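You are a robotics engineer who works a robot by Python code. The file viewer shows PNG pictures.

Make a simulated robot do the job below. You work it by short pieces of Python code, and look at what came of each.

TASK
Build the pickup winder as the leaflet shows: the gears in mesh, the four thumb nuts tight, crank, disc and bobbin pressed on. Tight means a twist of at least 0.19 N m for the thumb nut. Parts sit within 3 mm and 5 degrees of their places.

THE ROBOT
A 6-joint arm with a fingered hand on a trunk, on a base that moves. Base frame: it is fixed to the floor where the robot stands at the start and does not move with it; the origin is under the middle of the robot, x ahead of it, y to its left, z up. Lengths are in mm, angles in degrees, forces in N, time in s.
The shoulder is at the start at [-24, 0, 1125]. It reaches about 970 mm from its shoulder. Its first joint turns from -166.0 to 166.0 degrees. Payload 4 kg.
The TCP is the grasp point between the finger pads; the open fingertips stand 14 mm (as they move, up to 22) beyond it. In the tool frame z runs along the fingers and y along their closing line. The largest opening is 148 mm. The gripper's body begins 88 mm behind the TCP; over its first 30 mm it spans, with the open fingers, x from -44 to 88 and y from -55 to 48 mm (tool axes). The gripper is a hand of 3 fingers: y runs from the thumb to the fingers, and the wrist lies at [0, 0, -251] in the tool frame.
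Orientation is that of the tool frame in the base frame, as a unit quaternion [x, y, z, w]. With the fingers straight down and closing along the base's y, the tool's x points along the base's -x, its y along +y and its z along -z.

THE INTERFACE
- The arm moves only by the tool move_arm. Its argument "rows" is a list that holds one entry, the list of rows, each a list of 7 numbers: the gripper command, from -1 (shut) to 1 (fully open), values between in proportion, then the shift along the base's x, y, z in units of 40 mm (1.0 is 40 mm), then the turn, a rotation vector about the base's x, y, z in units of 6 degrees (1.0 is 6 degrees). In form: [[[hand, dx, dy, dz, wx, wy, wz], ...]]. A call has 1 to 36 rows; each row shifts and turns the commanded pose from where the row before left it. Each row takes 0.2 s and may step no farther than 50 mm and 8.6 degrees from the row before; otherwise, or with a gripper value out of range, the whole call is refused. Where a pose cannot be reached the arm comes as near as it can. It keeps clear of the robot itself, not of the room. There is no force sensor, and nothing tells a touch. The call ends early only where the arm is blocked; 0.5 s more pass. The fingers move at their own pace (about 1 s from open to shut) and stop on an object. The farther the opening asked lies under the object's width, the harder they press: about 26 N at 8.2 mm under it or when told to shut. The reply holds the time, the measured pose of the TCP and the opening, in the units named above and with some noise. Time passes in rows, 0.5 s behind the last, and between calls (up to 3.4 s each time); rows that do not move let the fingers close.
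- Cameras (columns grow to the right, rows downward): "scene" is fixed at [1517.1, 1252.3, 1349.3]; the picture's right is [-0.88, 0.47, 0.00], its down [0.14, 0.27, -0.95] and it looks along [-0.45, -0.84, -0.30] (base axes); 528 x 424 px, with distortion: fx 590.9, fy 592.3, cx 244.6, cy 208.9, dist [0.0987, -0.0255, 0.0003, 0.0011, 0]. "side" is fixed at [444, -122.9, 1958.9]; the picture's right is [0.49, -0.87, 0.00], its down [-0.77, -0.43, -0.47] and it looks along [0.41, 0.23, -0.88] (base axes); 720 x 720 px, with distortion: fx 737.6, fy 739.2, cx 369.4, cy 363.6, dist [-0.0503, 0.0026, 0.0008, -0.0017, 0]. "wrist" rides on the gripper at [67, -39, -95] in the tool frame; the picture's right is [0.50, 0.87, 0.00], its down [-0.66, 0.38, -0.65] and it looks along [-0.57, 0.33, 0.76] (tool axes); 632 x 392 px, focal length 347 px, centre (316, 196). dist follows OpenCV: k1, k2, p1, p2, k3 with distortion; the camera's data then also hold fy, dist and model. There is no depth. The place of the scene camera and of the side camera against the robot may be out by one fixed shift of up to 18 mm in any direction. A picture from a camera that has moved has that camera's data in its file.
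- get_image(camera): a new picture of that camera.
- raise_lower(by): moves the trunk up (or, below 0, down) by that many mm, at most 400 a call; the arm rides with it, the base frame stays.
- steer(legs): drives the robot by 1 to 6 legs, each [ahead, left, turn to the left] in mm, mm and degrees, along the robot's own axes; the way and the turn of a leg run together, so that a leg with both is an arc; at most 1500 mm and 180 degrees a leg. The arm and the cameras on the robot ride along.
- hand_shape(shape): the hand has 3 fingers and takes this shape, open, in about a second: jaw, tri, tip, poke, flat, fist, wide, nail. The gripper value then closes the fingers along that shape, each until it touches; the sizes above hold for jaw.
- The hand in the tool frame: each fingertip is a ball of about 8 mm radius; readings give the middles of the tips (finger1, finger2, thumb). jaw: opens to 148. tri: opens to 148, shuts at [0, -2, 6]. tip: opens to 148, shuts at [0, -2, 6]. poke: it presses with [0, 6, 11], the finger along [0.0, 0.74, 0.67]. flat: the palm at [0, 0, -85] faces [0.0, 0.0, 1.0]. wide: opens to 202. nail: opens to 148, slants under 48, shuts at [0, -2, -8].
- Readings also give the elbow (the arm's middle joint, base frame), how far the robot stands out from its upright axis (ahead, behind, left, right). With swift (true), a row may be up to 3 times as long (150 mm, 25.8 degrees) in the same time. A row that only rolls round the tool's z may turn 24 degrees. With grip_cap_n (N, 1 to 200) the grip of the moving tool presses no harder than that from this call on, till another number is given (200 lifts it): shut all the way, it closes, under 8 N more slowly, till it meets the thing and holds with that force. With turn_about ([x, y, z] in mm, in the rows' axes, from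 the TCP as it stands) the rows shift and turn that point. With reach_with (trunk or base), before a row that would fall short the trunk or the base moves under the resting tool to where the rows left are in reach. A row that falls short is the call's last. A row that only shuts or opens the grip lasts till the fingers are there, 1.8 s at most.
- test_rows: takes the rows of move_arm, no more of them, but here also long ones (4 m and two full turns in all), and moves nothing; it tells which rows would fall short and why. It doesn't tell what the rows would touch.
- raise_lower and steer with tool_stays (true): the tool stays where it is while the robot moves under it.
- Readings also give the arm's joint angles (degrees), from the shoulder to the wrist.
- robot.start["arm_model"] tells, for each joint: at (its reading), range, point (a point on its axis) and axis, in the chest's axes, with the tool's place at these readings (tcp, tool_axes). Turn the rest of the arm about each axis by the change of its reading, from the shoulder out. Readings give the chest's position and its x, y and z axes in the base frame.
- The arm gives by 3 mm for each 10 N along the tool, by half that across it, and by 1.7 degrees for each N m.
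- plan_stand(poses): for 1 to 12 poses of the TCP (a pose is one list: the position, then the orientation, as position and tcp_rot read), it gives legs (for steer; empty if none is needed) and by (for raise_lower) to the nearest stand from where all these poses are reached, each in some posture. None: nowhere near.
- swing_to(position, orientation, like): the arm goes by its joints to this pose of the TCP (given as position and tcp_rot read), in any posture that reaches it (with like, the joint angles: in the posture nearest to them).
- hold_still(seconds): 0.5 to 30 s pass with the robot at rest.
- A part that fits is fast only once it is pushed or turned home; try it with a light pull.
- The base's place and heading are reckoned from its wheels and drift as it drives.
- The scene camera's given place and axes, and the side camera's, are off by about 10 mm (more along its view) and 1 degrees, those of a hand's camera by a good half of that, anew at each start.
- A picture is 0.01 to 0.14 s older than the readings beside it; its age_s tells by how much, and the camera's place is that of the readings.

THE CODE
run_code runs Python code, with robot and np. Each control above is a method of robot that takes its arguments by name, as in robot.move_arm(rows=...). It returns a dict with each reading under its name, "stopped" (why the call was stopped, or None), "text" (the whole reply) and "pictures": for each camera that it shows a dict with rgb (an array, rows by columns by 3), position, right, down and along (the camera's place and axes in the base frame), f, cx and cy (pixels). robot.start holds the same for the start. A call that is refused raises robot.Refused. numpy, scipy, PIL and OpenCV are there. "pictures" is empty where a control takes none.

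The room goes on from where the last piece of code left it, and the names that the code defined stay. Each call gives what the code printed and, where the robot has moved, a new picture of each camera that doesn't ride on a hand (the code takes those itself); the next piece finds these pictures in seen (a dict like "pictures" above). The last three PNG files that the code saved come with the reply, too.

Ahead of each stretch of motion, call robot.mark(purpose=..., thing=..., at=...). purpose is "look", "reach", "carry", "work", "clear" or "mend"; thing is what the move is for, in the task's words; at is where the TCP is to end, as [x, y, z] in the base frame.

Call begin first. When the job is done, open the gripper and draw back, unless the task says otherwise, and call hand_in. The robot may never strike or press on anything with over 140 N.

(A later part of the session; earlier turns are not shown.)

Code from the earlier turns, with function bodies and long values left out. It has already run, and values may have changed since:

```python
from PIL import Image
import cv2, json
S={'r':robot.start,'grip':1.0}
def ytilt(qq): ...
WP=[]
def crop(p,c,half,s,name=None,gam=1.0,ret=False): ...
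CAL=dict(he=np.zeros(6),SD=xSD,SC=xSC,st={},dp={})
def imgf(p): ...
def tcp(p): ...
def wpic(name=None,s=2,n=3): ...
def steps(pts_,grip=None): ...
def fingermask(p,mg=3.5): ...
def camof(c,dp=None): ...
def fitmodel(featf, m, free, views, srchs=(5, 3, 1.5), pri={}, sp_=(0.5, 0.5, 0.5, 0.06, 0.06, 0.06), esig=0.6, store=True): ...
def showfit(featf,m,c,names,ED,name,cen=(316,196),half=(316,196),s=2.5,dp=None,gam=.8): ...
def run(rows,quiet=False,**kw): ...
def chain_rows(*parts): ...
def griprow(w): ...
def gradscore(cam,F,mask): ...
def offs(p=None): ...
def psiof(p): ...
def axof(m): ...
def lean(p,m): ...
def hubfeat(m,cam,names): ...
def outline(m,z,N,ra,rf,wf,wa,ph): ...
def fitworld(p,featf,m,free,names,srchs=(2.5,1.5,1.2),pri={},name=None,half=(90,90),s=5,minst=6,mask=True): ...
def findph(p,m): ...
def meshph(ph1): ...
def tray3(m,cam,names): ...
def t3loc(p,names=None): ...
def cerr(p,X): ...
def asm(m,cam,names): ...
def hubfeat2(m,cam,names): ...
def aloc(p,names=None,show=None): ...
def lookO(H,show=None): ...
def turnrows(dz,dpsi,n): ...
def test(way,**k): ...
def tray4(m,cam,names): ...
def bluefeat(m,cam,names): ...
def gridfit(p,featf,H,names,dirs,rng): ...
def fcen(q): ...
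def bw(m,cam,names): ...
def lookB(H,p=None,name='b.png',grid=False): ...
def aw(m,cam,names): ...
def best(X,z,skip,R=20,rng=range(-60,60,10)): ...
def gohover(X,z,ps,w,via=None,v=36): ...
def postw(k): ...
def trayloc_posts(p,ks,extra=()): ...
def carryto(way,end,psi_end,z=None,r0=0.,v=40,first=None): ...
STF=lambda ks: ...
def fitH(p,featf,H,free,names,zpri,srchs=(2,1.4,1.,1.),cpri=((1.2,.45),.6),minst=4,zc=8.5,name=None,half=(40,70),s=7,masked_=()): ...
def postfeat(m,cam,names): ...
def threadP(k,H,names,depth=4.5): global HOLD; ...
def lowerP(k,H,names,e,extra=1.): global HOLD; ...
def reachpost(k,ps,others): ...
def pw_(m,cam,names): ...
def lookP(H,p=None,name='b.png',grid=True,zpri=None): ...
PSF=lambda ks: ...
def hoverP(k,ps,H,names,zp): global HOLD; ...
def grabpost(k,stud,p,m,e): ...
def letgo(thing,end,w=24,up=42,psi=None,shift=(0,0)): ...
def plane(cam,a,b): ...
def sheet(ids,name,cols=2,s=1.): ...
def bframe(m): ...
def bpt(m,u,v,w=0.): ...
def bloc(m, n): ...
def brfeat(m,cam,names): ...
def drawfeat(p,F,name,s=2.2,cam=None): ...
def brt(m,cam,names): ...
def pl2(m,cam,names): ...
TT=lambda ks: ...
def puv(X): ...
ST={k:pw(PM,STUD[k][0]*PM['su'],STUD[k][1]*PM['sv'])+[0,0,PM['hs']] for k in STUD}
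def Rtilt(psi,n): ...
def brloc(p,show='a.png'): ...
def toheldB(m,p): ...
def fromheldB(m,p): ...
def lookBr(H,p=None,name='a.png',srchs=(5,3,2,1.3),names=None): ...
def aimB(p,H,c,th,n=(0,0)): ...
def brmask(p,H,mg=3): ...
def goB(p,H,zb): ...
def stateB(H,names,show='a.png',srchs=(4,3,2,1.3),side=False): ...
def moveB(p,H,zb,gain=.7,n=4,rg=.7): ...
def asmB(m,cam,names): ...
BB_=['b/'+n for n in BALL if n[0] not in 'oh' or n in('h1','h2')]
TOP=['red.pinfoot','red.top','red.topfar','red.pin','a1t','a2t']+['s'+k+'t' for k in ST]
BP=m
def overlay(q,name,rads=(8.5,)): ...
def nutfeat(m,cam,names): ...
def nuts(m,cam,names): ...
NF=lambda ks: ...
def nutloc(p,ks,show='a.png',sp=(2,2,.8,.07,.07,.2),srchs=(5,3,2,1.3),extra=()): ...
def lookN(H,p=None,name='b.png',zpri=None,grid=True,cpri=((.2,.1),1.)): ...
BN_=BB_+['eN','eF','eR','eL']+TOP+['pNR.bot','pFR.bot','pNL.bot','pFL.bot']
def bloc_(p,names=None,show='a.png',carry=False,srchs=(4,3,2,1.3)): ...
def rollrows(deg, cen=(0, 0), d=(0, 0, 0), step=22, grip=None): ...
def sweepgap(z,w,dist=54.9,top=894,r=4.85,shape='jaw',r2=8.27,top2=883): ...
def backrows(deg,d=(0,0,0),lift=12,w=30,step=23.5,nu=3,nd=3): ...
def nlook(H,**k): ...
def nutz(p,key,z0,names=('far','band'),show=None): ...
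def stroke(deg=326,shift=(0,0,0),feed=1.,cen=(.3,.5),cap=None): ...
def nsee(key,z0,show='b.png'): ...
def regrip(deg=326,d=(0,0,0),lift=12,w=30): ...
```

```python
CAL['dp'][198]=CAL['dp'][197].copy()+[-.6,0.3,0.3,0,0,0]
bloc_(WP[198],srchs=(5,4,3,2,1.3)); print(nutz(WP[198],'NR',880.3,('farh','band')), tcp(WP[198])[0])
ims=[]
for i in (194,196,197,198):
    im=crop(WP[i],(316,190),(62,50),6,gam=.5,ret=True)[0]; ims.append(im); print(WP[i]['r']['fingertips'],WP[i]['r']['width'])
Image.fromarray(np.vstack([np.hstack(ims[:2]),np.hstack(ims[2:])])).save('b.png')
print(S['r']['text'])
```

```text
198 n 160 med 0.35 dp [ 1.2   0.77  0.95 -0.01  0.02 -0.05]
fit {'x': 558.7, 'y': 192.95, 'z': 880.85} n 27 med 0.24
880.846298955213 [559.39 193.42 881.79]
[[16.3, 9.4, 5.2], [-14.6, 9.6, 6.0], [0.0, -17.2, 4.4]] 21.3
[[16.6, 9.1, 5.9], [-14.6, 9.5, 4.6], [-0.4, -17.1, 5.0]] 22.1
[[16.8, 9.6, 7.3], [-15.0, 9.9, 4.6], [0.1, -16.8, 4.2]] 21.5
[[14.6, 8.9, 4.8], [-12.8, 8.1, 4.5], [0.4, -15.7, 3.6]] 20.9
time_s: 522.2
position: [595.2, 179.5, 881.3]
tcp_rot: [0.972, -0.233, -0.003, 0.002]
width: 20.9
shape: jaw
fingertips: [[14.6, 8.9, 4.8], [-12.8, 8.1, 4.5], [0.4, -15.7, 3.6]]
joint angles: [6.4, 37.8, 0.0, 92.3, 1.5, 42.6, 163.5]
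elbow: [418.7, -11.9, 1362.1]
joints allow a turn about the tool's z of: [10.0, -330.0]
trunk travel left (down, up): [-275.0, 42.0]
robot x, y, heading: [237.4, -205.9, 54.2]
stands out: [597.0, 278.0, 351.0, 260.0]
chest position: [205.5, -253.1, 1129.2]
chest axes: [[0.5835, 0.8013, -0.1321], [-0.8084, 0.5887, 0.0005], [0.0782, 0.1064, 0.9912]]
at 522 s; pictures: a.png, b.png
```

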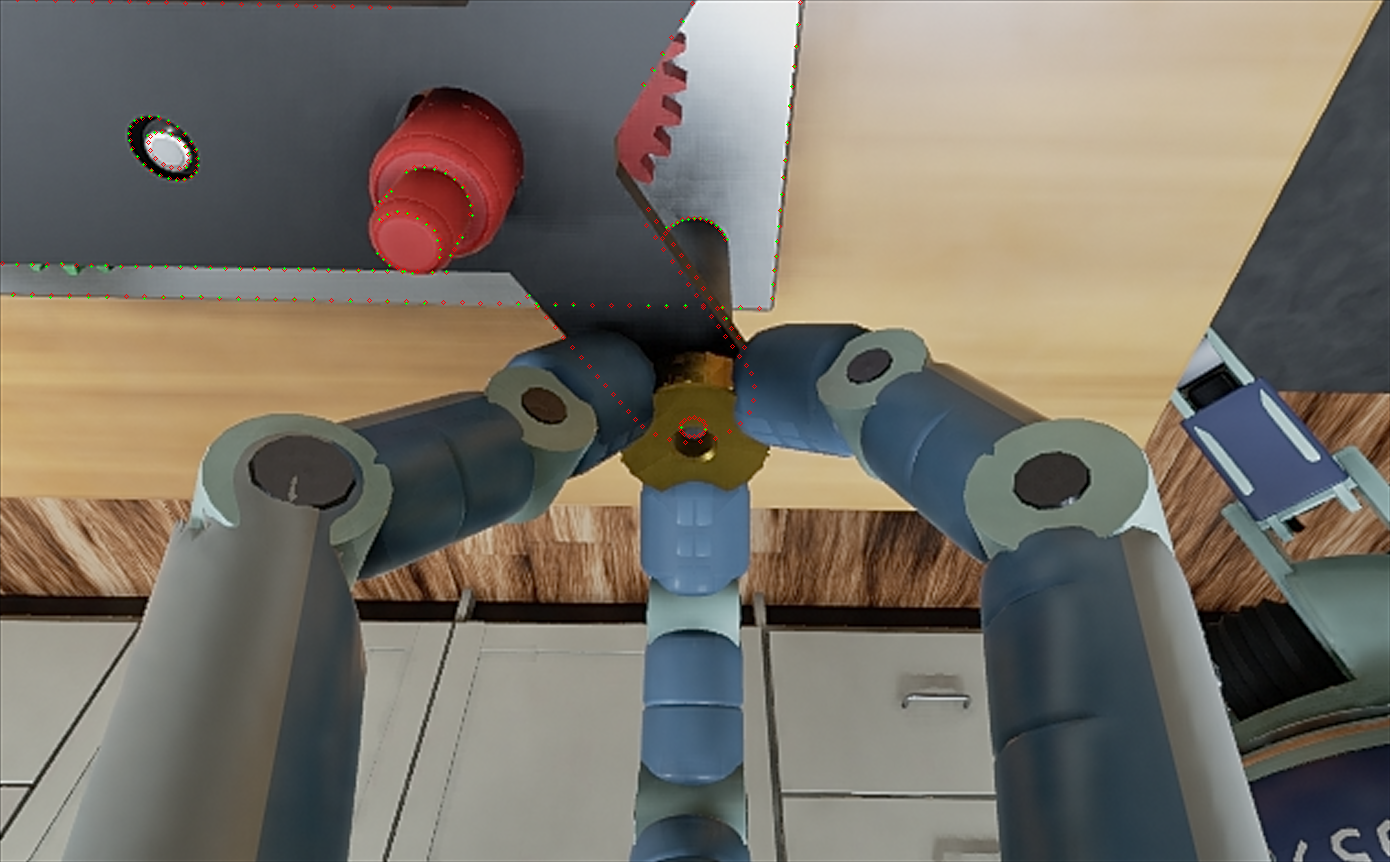

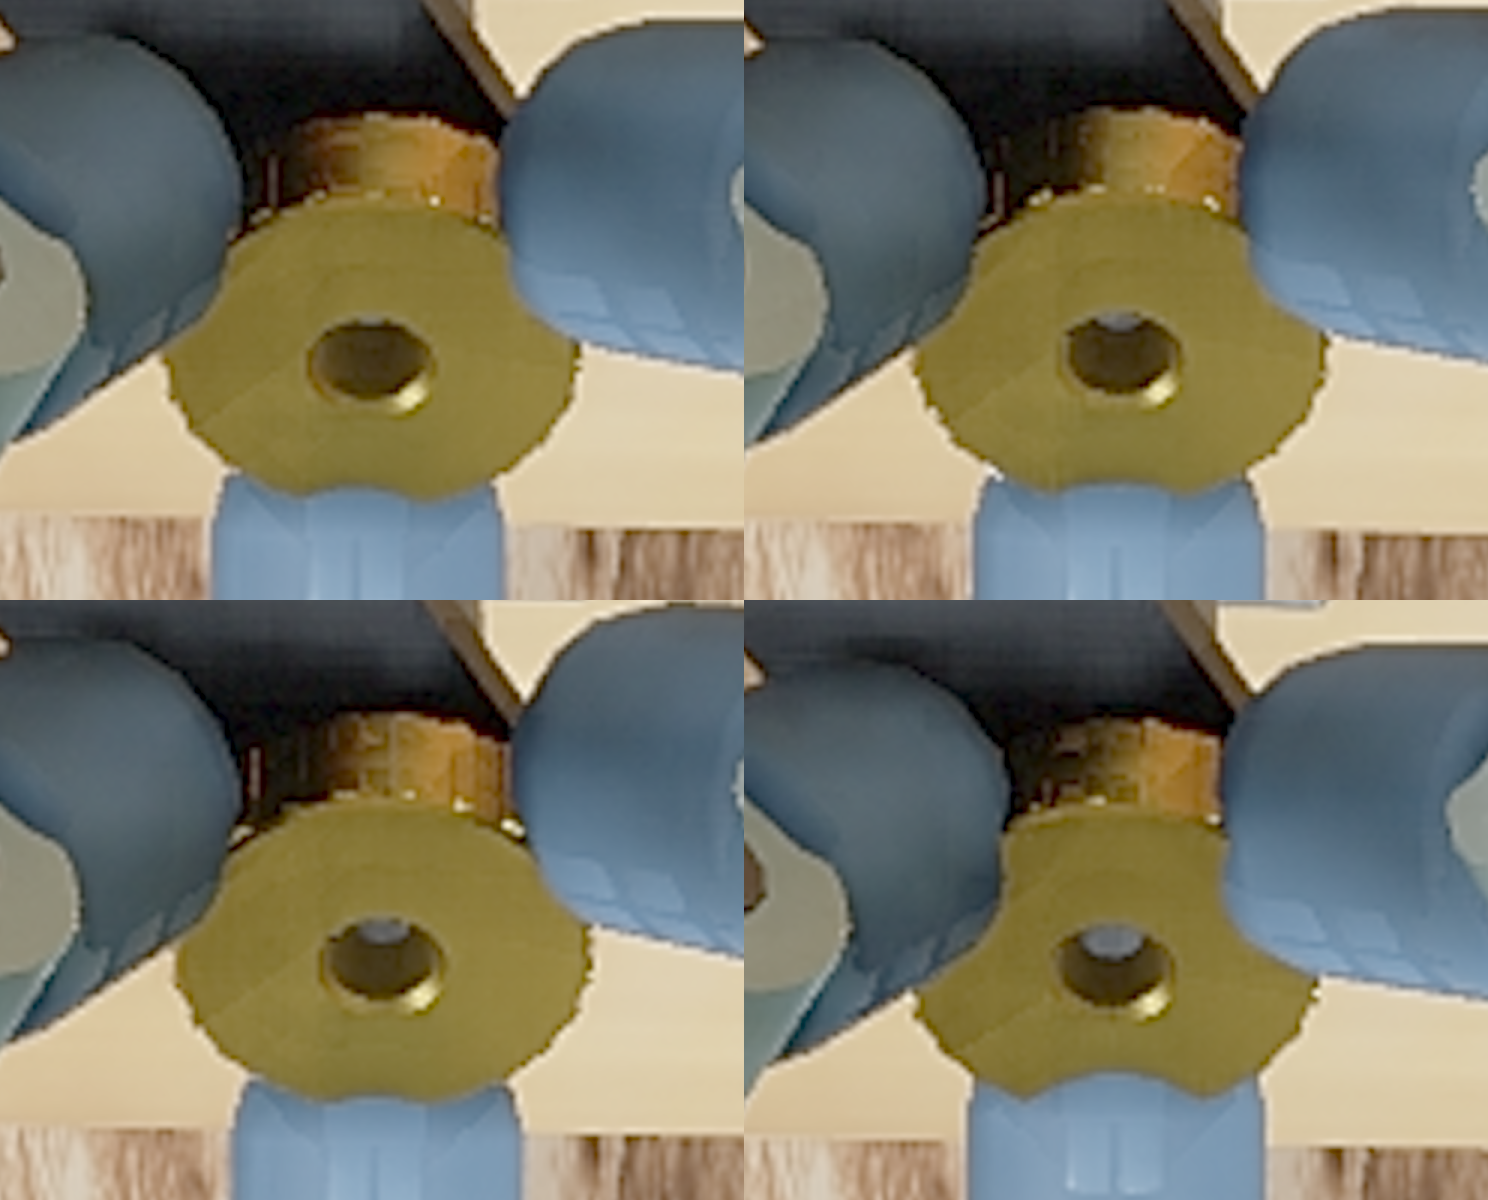

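```python
print(BP, BB_, TOP)
a,b=WP[197]['rgb'],WP[198]['rgb']
im=np.vstack([cv2.resize(x[0:200,20:400],None,fx=3.6,fy=3.6,interpolation=cv2.INTER_CUBIC) for x in (a,b)])
Image.fromarray((255*(im/255.)**.6).astype(np.uint8)).save('b.png')
```

```text
{'x': np.float64(593.9010472354819), 'y': np.float64(294.2886786147981), 'z': np.float64(866.9637831568803), 'tx': np.float64(0.000664248895113309), 'ty': np.float64(0.0014299267624104759), 'th': np.float64(94.50568527679788), 'hu': np.float64(20.996251699610077), 'su': np.float64(97.38904183114501), 'sv': np.float64(42.86656012230759), 'ju': np.float64(69.50771193684395), 'w': np.float64(19.029340449089712), 'aw': np.float64(11.88033115142732), 't': np.float64(5.693038258823868), 'rN': np.float64(9.162231298728072), 'rF': np.float64(8.104657163686614), 'r1': np.float64(4.503623372236532), 'rh': np.float64(3.530811058292335), 'held': 2} ['b/h1', 'b/h2', 'b/sR', 'b/sL', 'b/eNR', 'b/eNL', 'b/eFR', 'b/eFL', 'b/iNR', 'b/iNL', 'b/iFR', 'b/iFL', 'b/xNR', 'b/xNL', 'b/xFR', 'b/xFL', 'b/sR_', 'b/sL_', 'b/eNR_', 'b/eNL_', 'b/eFR_', 'b/eFL_', 'b/iNR_', 'b/iNL_', 'b/iFR_', 'b/iFL_', 'b/xNR_', 'b/xNL_', 'b/xFR_', 'b/xFL_'] ['red.pinfoot', 'red.top', 'red.topfar', 'red.pin', 'a1t', 'a2t', 'sNRt', 'sFRt', 'sNLt', 'sFLt']
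at 522 s; pictures: b.png
```

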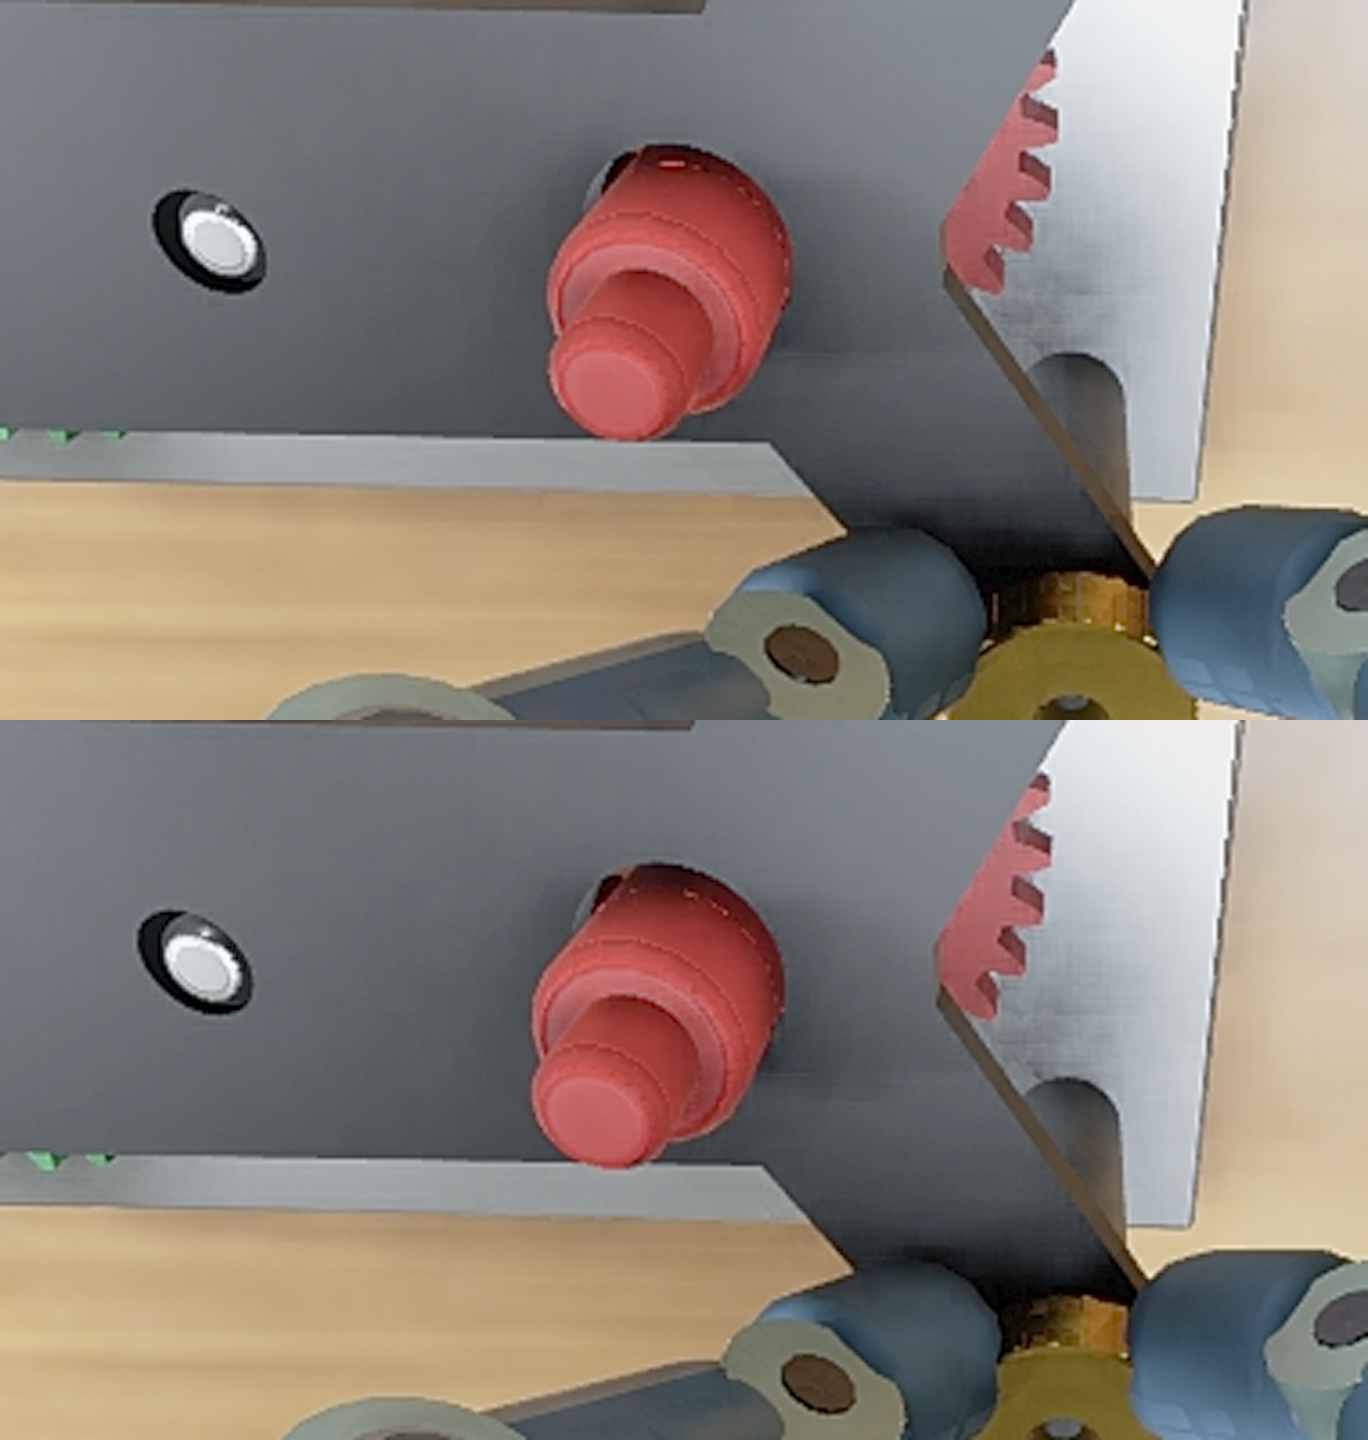

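```python
def bloc2(p,names=None,show='a.png',dp0=None,rng=2.,zr=1.5):
    names=names or BN_; i=p['id']; d0=(CAL['dp'].get(i-1,np.zeros(6)) if dp0 is None else np.array(dp0,float)).copy(); d0[3:]=0; imgf(p)
    B=cv2.GaussianBlur(p['f32'],(0,0),.8); gs=(cv2.Sobel(B,cv2.CV_32F,1,0)/8,cv2.Sobel(B,cv2.CV_32F,0,1)/8); mk=fingermask(p); F=asmB({},camof(i,d0),names); best=(-1,)
    for dx in np.arange(-rng,rng+.01,.5):
        for dy in np.arange(-rng,rng+.01,.5):
            for dz in np.arange(-zr,zr+.01,.5):
                d=d0+[dx,dy,dz,0,0,0]; cam=camof(i,d); cam['gs']=gs; s_=gradscore(cam,F,mk)
                if s_>best[0]: best=(s_,d)
    CAL['dp'][i]=best[1]
    _,ED,_=fitmodel(asmB,{},[],{i:names},srchs=(1.8,1.3,1.),sp_=(2.5,2.5,1.5,.12,.12,.25))
    if show: showfit(asmB,{},i,names,ED[i],show,s=2.2)
for i,z0 in ((194,882.9),(196,882.),(197,881.1),(198,880.3)):
    bloc2(WP[i],dp0=CAL['dp'][i]); nutz(WP[i],'NR',z0,('farh','band')); print(tcp(WP[i])[0],psiof(WP[i]))
```

```text
194 n 182 med 0.23 dp [ 1.37  1.67  0.96 -0.16  0.02 -0.  ]
fit {'x': 558.67, 'y': 193.11, 'z': 882.94} n 28 med 0.24
[559.49 193.85 884.69] 156.01136338992865
196 n 189 med 0.23 dp [ 1.26  2.12  0.88 -0.15  0.07 -0.01]
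fit {'x': 558.68, 'y': 193.01, 'z': 882.14} n 28 med 0.32
[559.31 194.1  884.16] 155.94086505547327
197 n 189 med 0.23 dp [ 1.67  1.87  0.8  -0.12  0.03 -0.02]
fit {'x': 558.66, 'y': 193.07, 'z': 881.21} n 27 med 0.21
[559.19 194.48 882.65] 155.6690448581145
198 n 154 med 0.30 dp [ 1.17  0.73  1.   -0.01  0.02 -0.08]
fit {'x': 558.7, 'y': 192.95, 'z': 880.92} n 27 med 0.25
[559.36 193.41 881.84] 155.67665973051922
at 522 s; pictures: a.png
```

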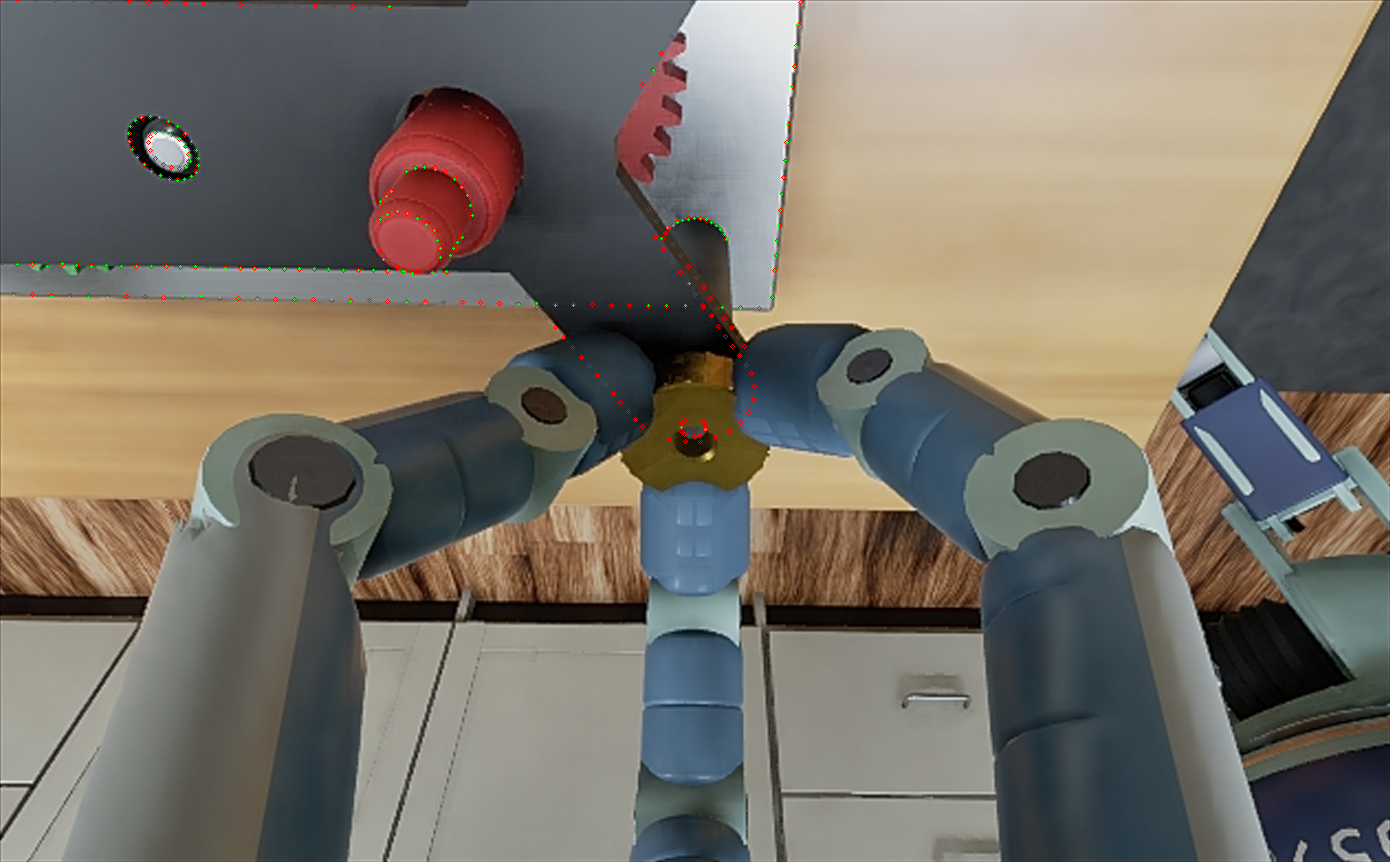

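```python
for i in (196,197,198):
    m,ED,dps=fitmodel(asmB,dict(BP),['x','y','z','th'],{i:BN_},srchs=(3,2.5,2,1.3),sp_=(2.5,2.5,1.5,.12,.12,.25),pri=dict(x=1,y=1,z=1,th=.5),store=False)
    print(i,{k:round(float(m[k]-BP[k]),2) for k in('x','y','z','th')})
    m,ED,dps=fitmodel(asmB,{},[],{i:BB_},srchs=(3,2.5,2,1.3),sp_=(2.5,2.5,1.5,.12,.12,.25),store=False)
    m,ED,dps=fitmodel(asmB,{},[],{i:[n for n in BN_ if n not in BB_]},srchs=(3,2.5,2,1.3),sp_=(2.5,2.5,1.5,.12,.12,.25),store=False)
_,ED,_=fitmodel(asmB,{},[],{198:BN_},srchs=(2.5,),sp_=(2.5,2.5,1.5,.12,.12,.25),store=False)
showfit(asmB,{},198,BN_,ED[198],'a.png',(300,120),(85,70),8)
```

```text
196 n 195 med 0.25 dp [ 1.24  2.11  0.85 -0.16  0.06 -0.  ]
196 {'x': 0.14, 'y': -0.22, 'z': 0.12, 'th': -0.1}
196 n 86 med 0.18 dp [1.06 2.05 0.47 0.02 0.01 0.04]
196 n 107 med 0.31 dp [ 1.26  2.09  0.87 -0.16  0.07 -0.02]
197 n 194 med 0.20 dp [ 1.7   1.91  0.84 -0.16  0.02  0.02]
197 {'x': 0.08, 'y': -0.21, 'z': 0.09, 'th': -0.03}
197 n 85 med 0.15 dp [ 1.63  1.83  0.53 -0.01  0.04  0.  ]
197 n 112 med 0.31 dp [ 1.74  1.83  0.95 -0.13  0.02  0.01]
198 n 186 med 0.23 dp [ 1.21  1.09  0.37 -0.15  0.1  -0.09]
198 {'x': 0.51, 'y': -0.6, 'z': 0.28, 'th': 0.04}
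198 n 77 med 0.18 dp [ 0.44  1.41 -0.1  -0.01  0.02 -0.15]
198 n 105 med 0.26 dp [ 1.39  0.73  0.84 -0.05  0.08 -0.17]
198 n 194 med 0.52 dp [ 1.16  1.07  0.76 -0.08  0.04 -0.02]
at 522 s; pictures: a.png
```

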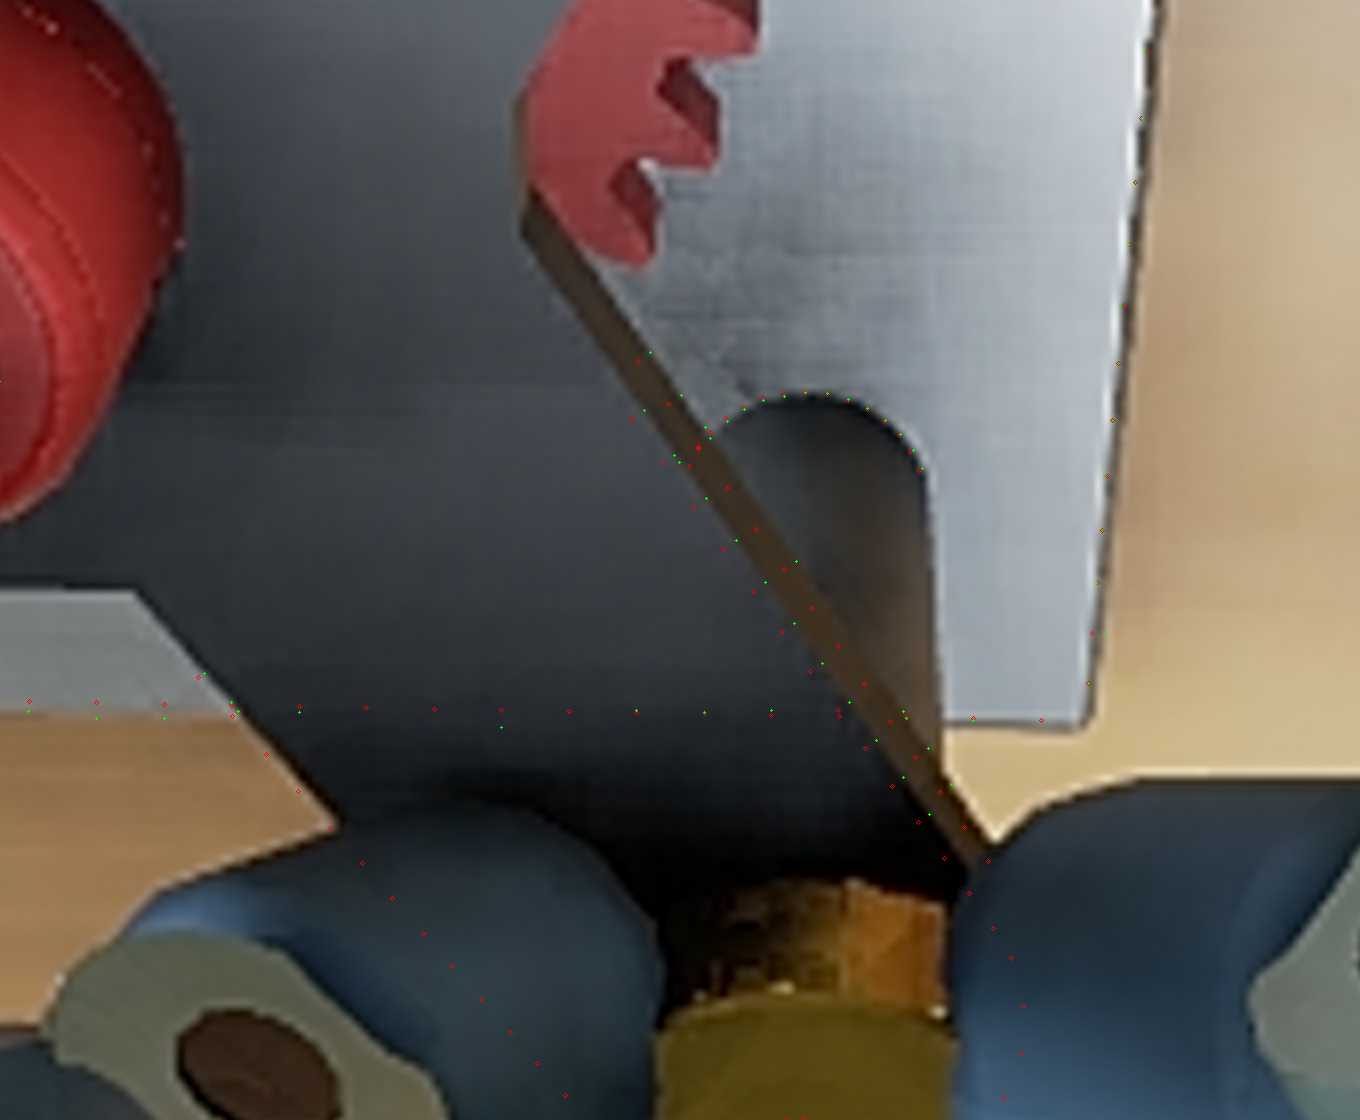

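```python
run(rollrows(-7,cen=(.3,.3),d=(0,0,.3),step=8))
p=wpic(); bloc2(p,dp0=[1.2,1.1,.4,0,0,0]); print(psiof(p),ytilt(S['cR'].as_quat()),p['r']['fingertips'],offs(p))
def pair(ids,c=(316,190),h=(62,50),s=6,name='b.png'):
    ims=[crop(WP[i],c,h,s,gam=.5,ret=True)[0] for i in ids]
    while len(ims)%2: ims.append(np.zeros_like(ims[0]))
    Image.fromarray(np.vstack([np.hstack(ims[k:k+2]) for k in range(0,len(ims),2)])).save(name)
pair([198,199],h=(45,42),s=9)
```

```text
t 522.7 pos [595.3, 179.2, 881.6] yaw/tilt [146.17  -0.26   0.32] w 21.0 j [6.5, 37.8, 0.0, 92.3, 1.4, 42.8, 170.2] base [237.3, -205.9, 54.2]  
pic 199 tcp [558.3  191.58 880.91] cmd [557.97 191.9  883.47]
199 n 192 med 0.27 dp [ 0.68  2.07  1.16 -0.12 -0.13 -0.03]
148.96727103589896 [149.   0.  -0.] [[14.6, 8.9, 4.8], [-12.8, 8.1, 4.5], [0.4, -15.7, 3.6]] [ 1.14  1.62 -1.61]
at 523 s; pictures: scene, side, a.png, b.png
```

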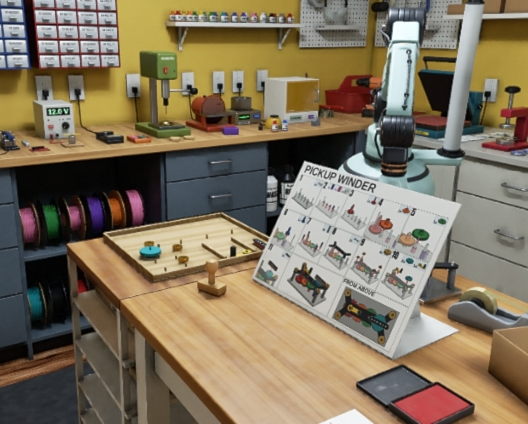

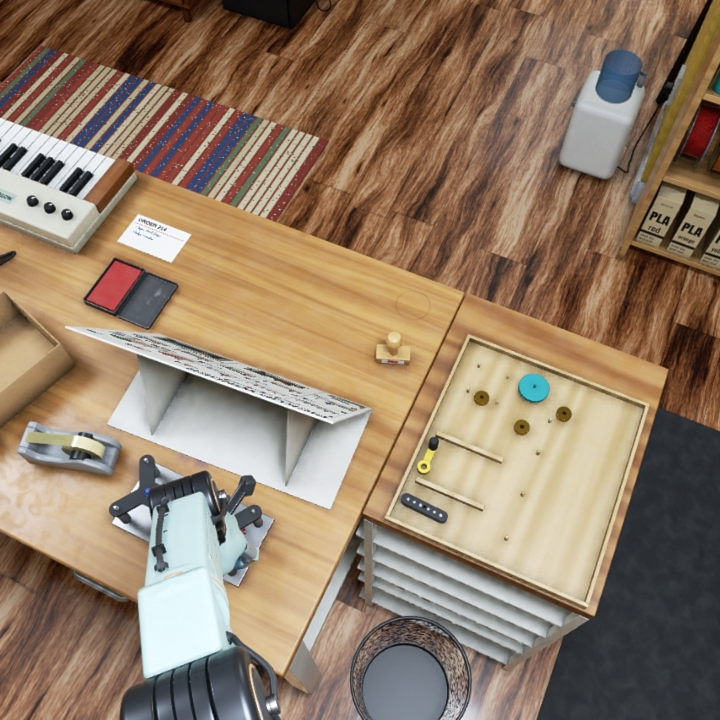

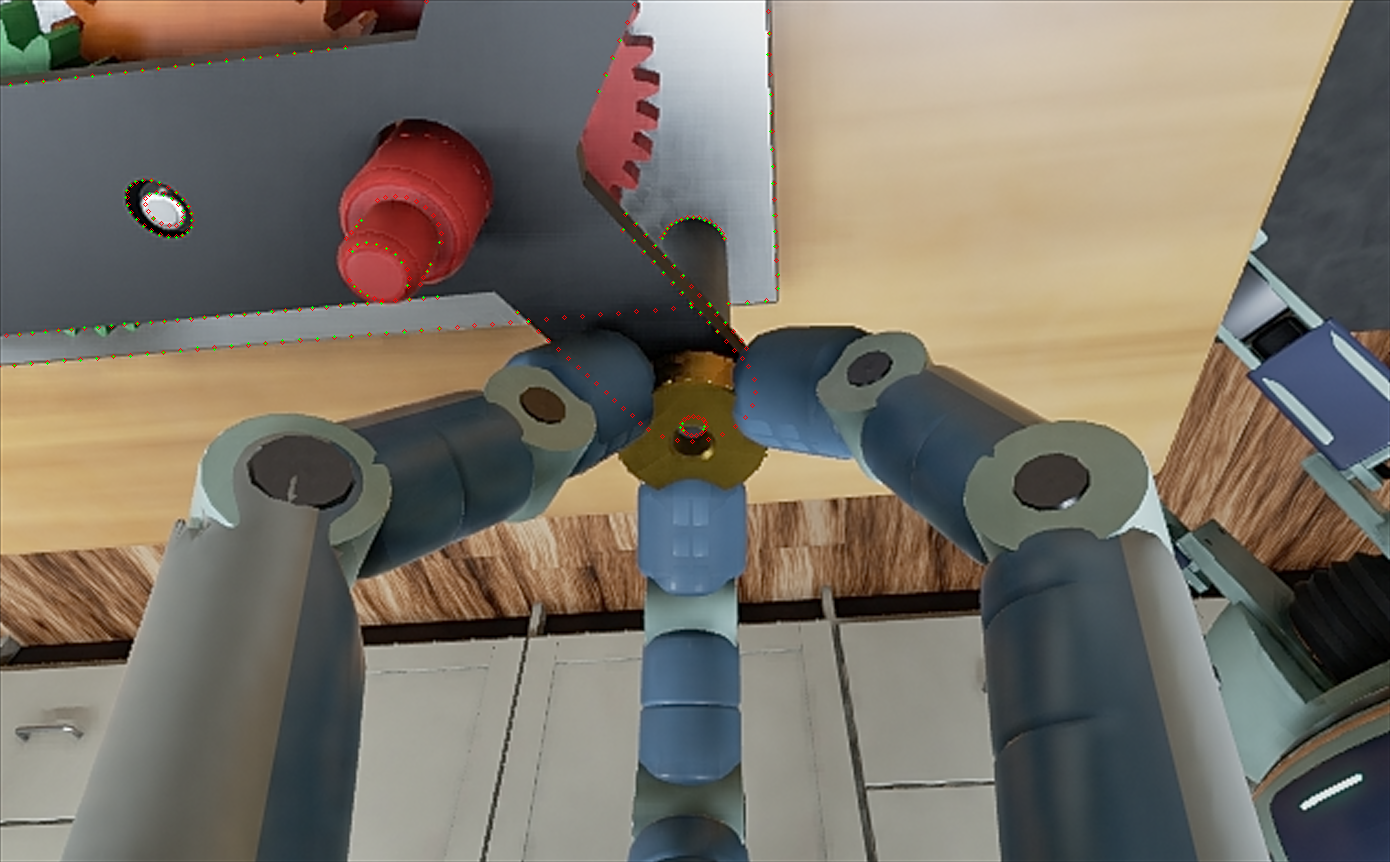

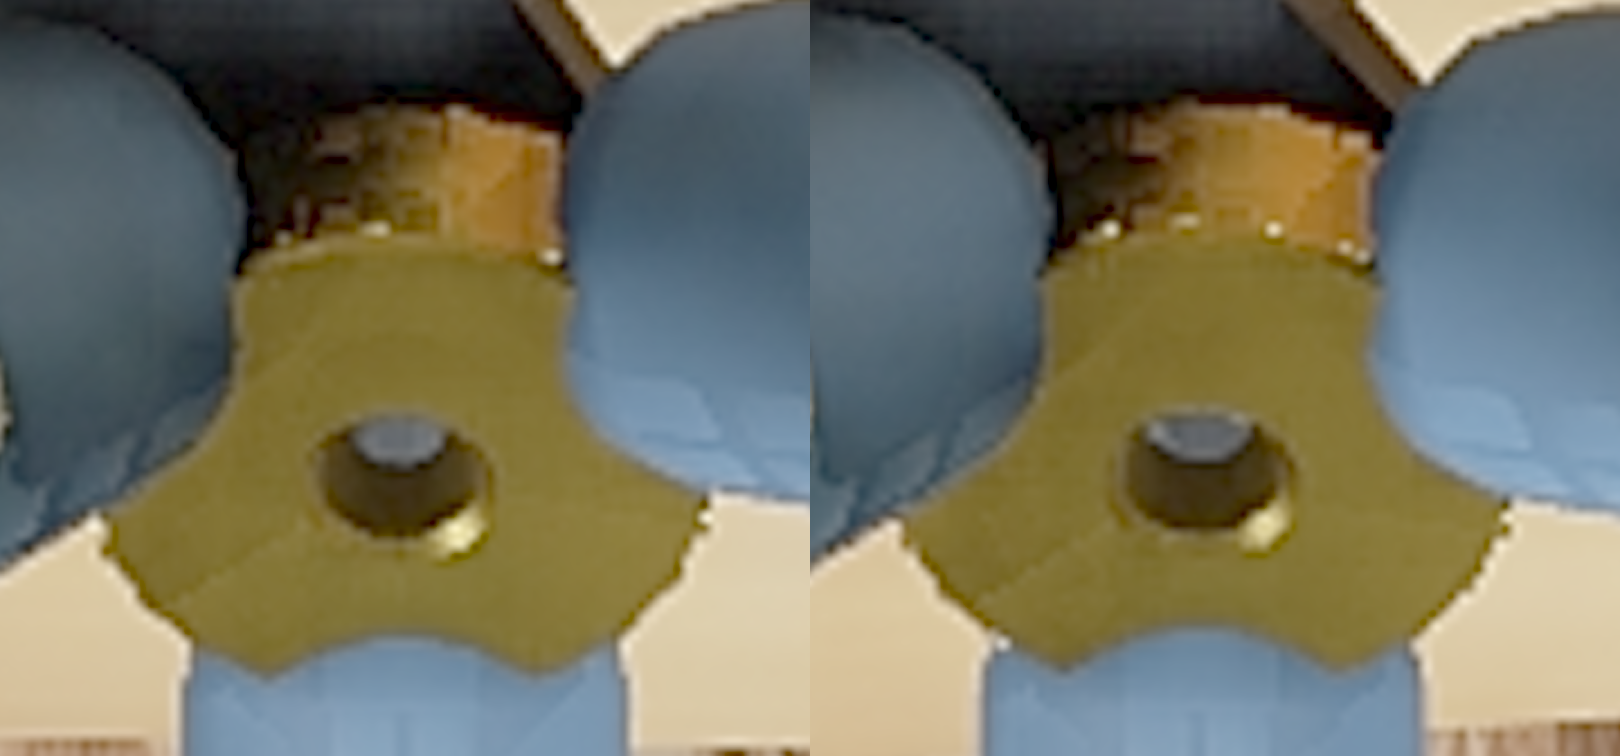

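```python
regrip(333,d=(.1,.1,1.3))
stroke(117,feed=.3,cap=6,cen=(.3,.3))
def nsee(key,z0,show=None,dp0=None):
    p=wpic(); bloc2(p,dp0=dp0); z=nutz(p,key,z0,('farh','band'),show=show); t=tcp(p)[0]; pc=ytilt(S['cR'].as_quat())[0]
    print('nut top %.2f'%z,'tcp-stud',(t-[*ST[key][:2],z]).round(2),'offs',offs(p).round(2),'psi lag %.2f'%((psiof(p)-pc+180)%360-180),'cmd psi',pc,p['r']['fingertips']); return p,z
p,zn=nsee('NR',880.,dp0=[.6,1.4,.8,0,0,0]); pair([199,200],h=(45,42),s=9)
```

```text
t 527.0 pos [595.7, 180.9, 882.5] yaw/tilt [119.23   0.07   0.35] w 31.0 j [6.4, 37.8, 0.0, 92.1, 1.6, 42.8, -163.0] base [237.4, -205.9, 54.2]  
t 529.3 pos [595.9, 179.4, 882.4] yaw/tilt [ 2.18  0.12 -0.34] w 22.5 j [6.3, 37.5, 0.0, 92.7, 0.9, 42.1, -45.2] base [237.4, -206.0, 54.2]  
pic 200 tcp [558.61 192.33 881.74] cmd [557.38 191.77 884.47]
200 n 233 med 0.14 dp [-0.99  2.38 -0.13 -0.   -0.18  0.03]
fit {'x': 558.43, 'y': 193.41, 'z': 879.88} n 26 med 0.34
nut top 879.88 tcp-stud [-0.98  1.62  1.95] offs [ 0.4   2.93 -2.64] psi lag 0.05 cmd psi 5.0 [[15.3, 8.6, 6.1], [-15.4, 8.4, 5.9], [-0.5, -19.4, 5.8]]
at 530 s; pictures: scene, side, a.png, b.png
```

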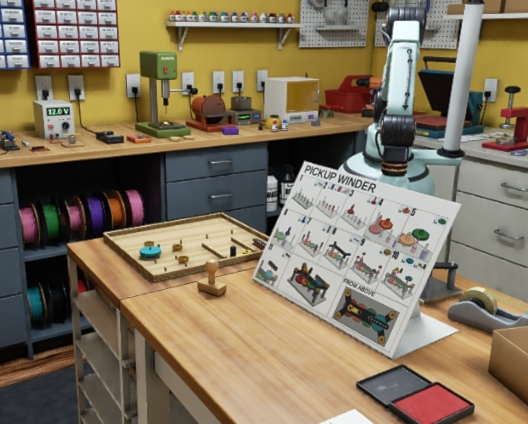

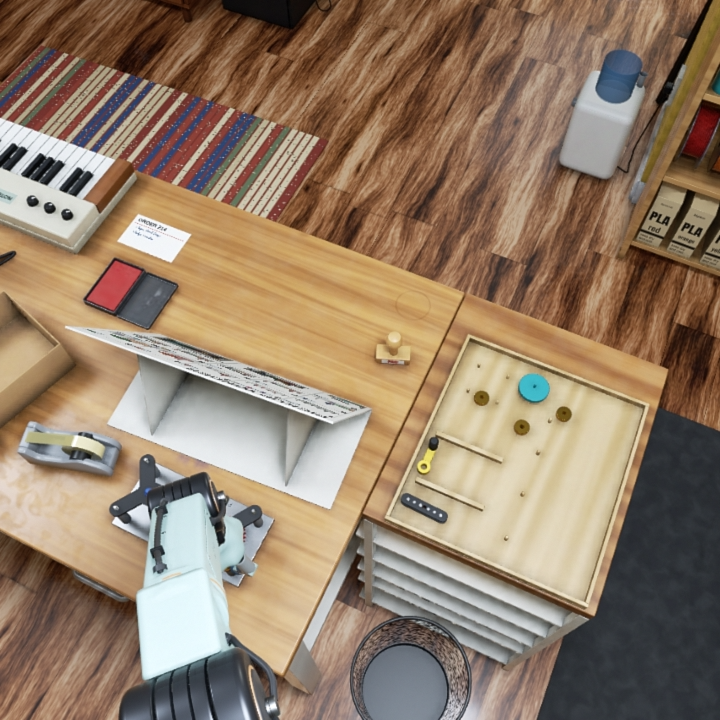

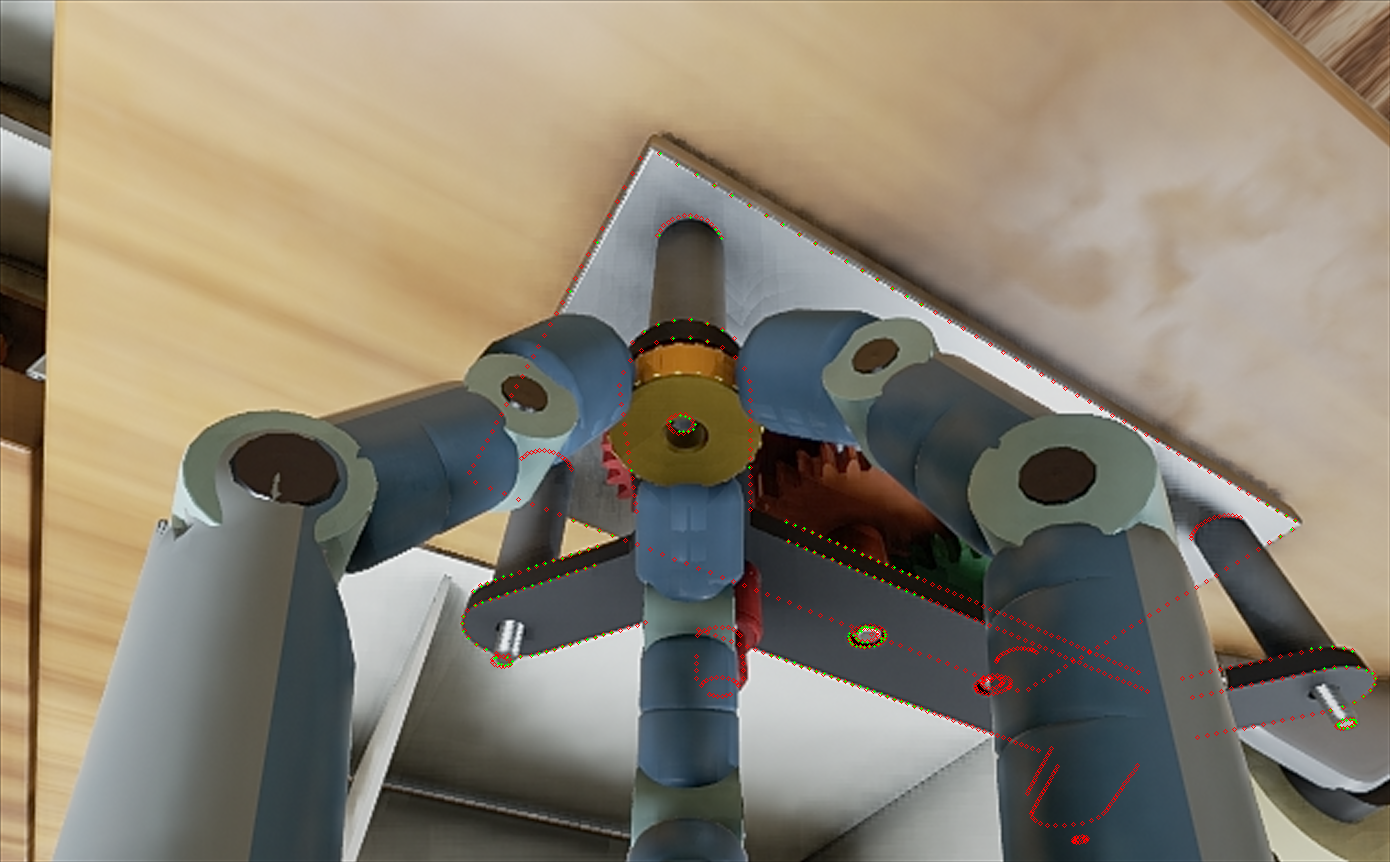

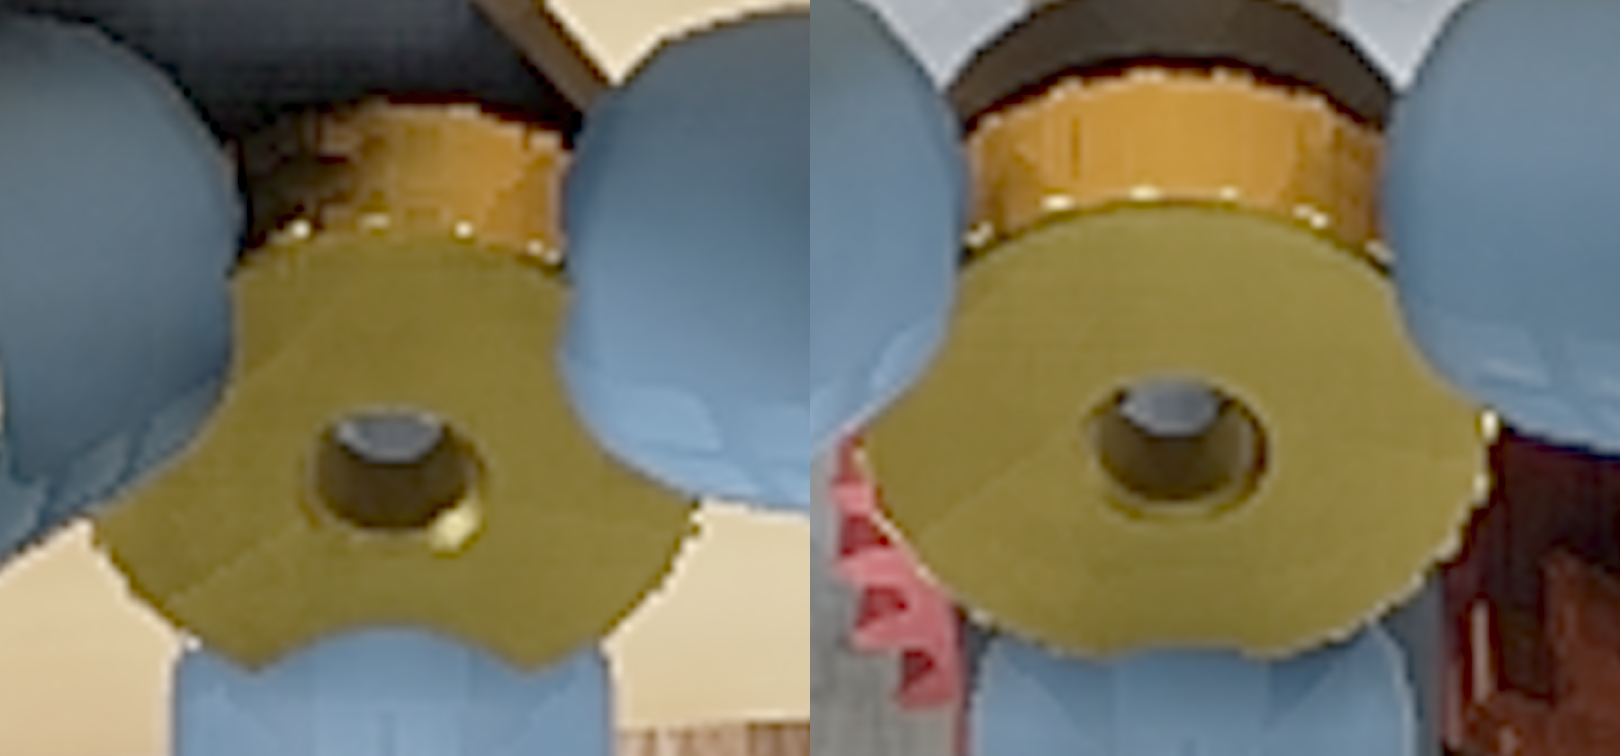

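```python
run(rollrows(-27,cen=(.3,.3),d=(.3,-.6,0),step=8))
p,zn=nsee('NR',879.8); pair([200,201],h=(45,42),s=9)
```

```text
t 533.4 pos [594.5, 180.4, 882.7] yaw/tilt [-24.71  -0.01  -0.58] w 22.5 j [6.1, 37.4, 0.0, 92.9, 0.5, 41.9, -17.7] base [237.4, -205.9, 54.2]  
pic 201 tcp [557.47 192.69 881.65] cmd [557.57 191.33 884.47]
201 n 170 med 0.27 dp [-0.15  0.98  0.34 -0.05 -0.07  0.27]
fit {'x': 558.74, 'y': 192.93, 'z': 879.92} n 28 med 0.23
nut top 879.92 tcp-stud [-1.43  0.9   2.16] offs [-0.23  2.65 -2.4 ] psi lag 0.26 cmd psi -22.0 [[15.3, 8.6, 6.1], [-16.7, 9.0, 6.3], [-0.5, -19.4, 5.8]]
at 533 s; pictures: scene, side, a.png, b.png
```

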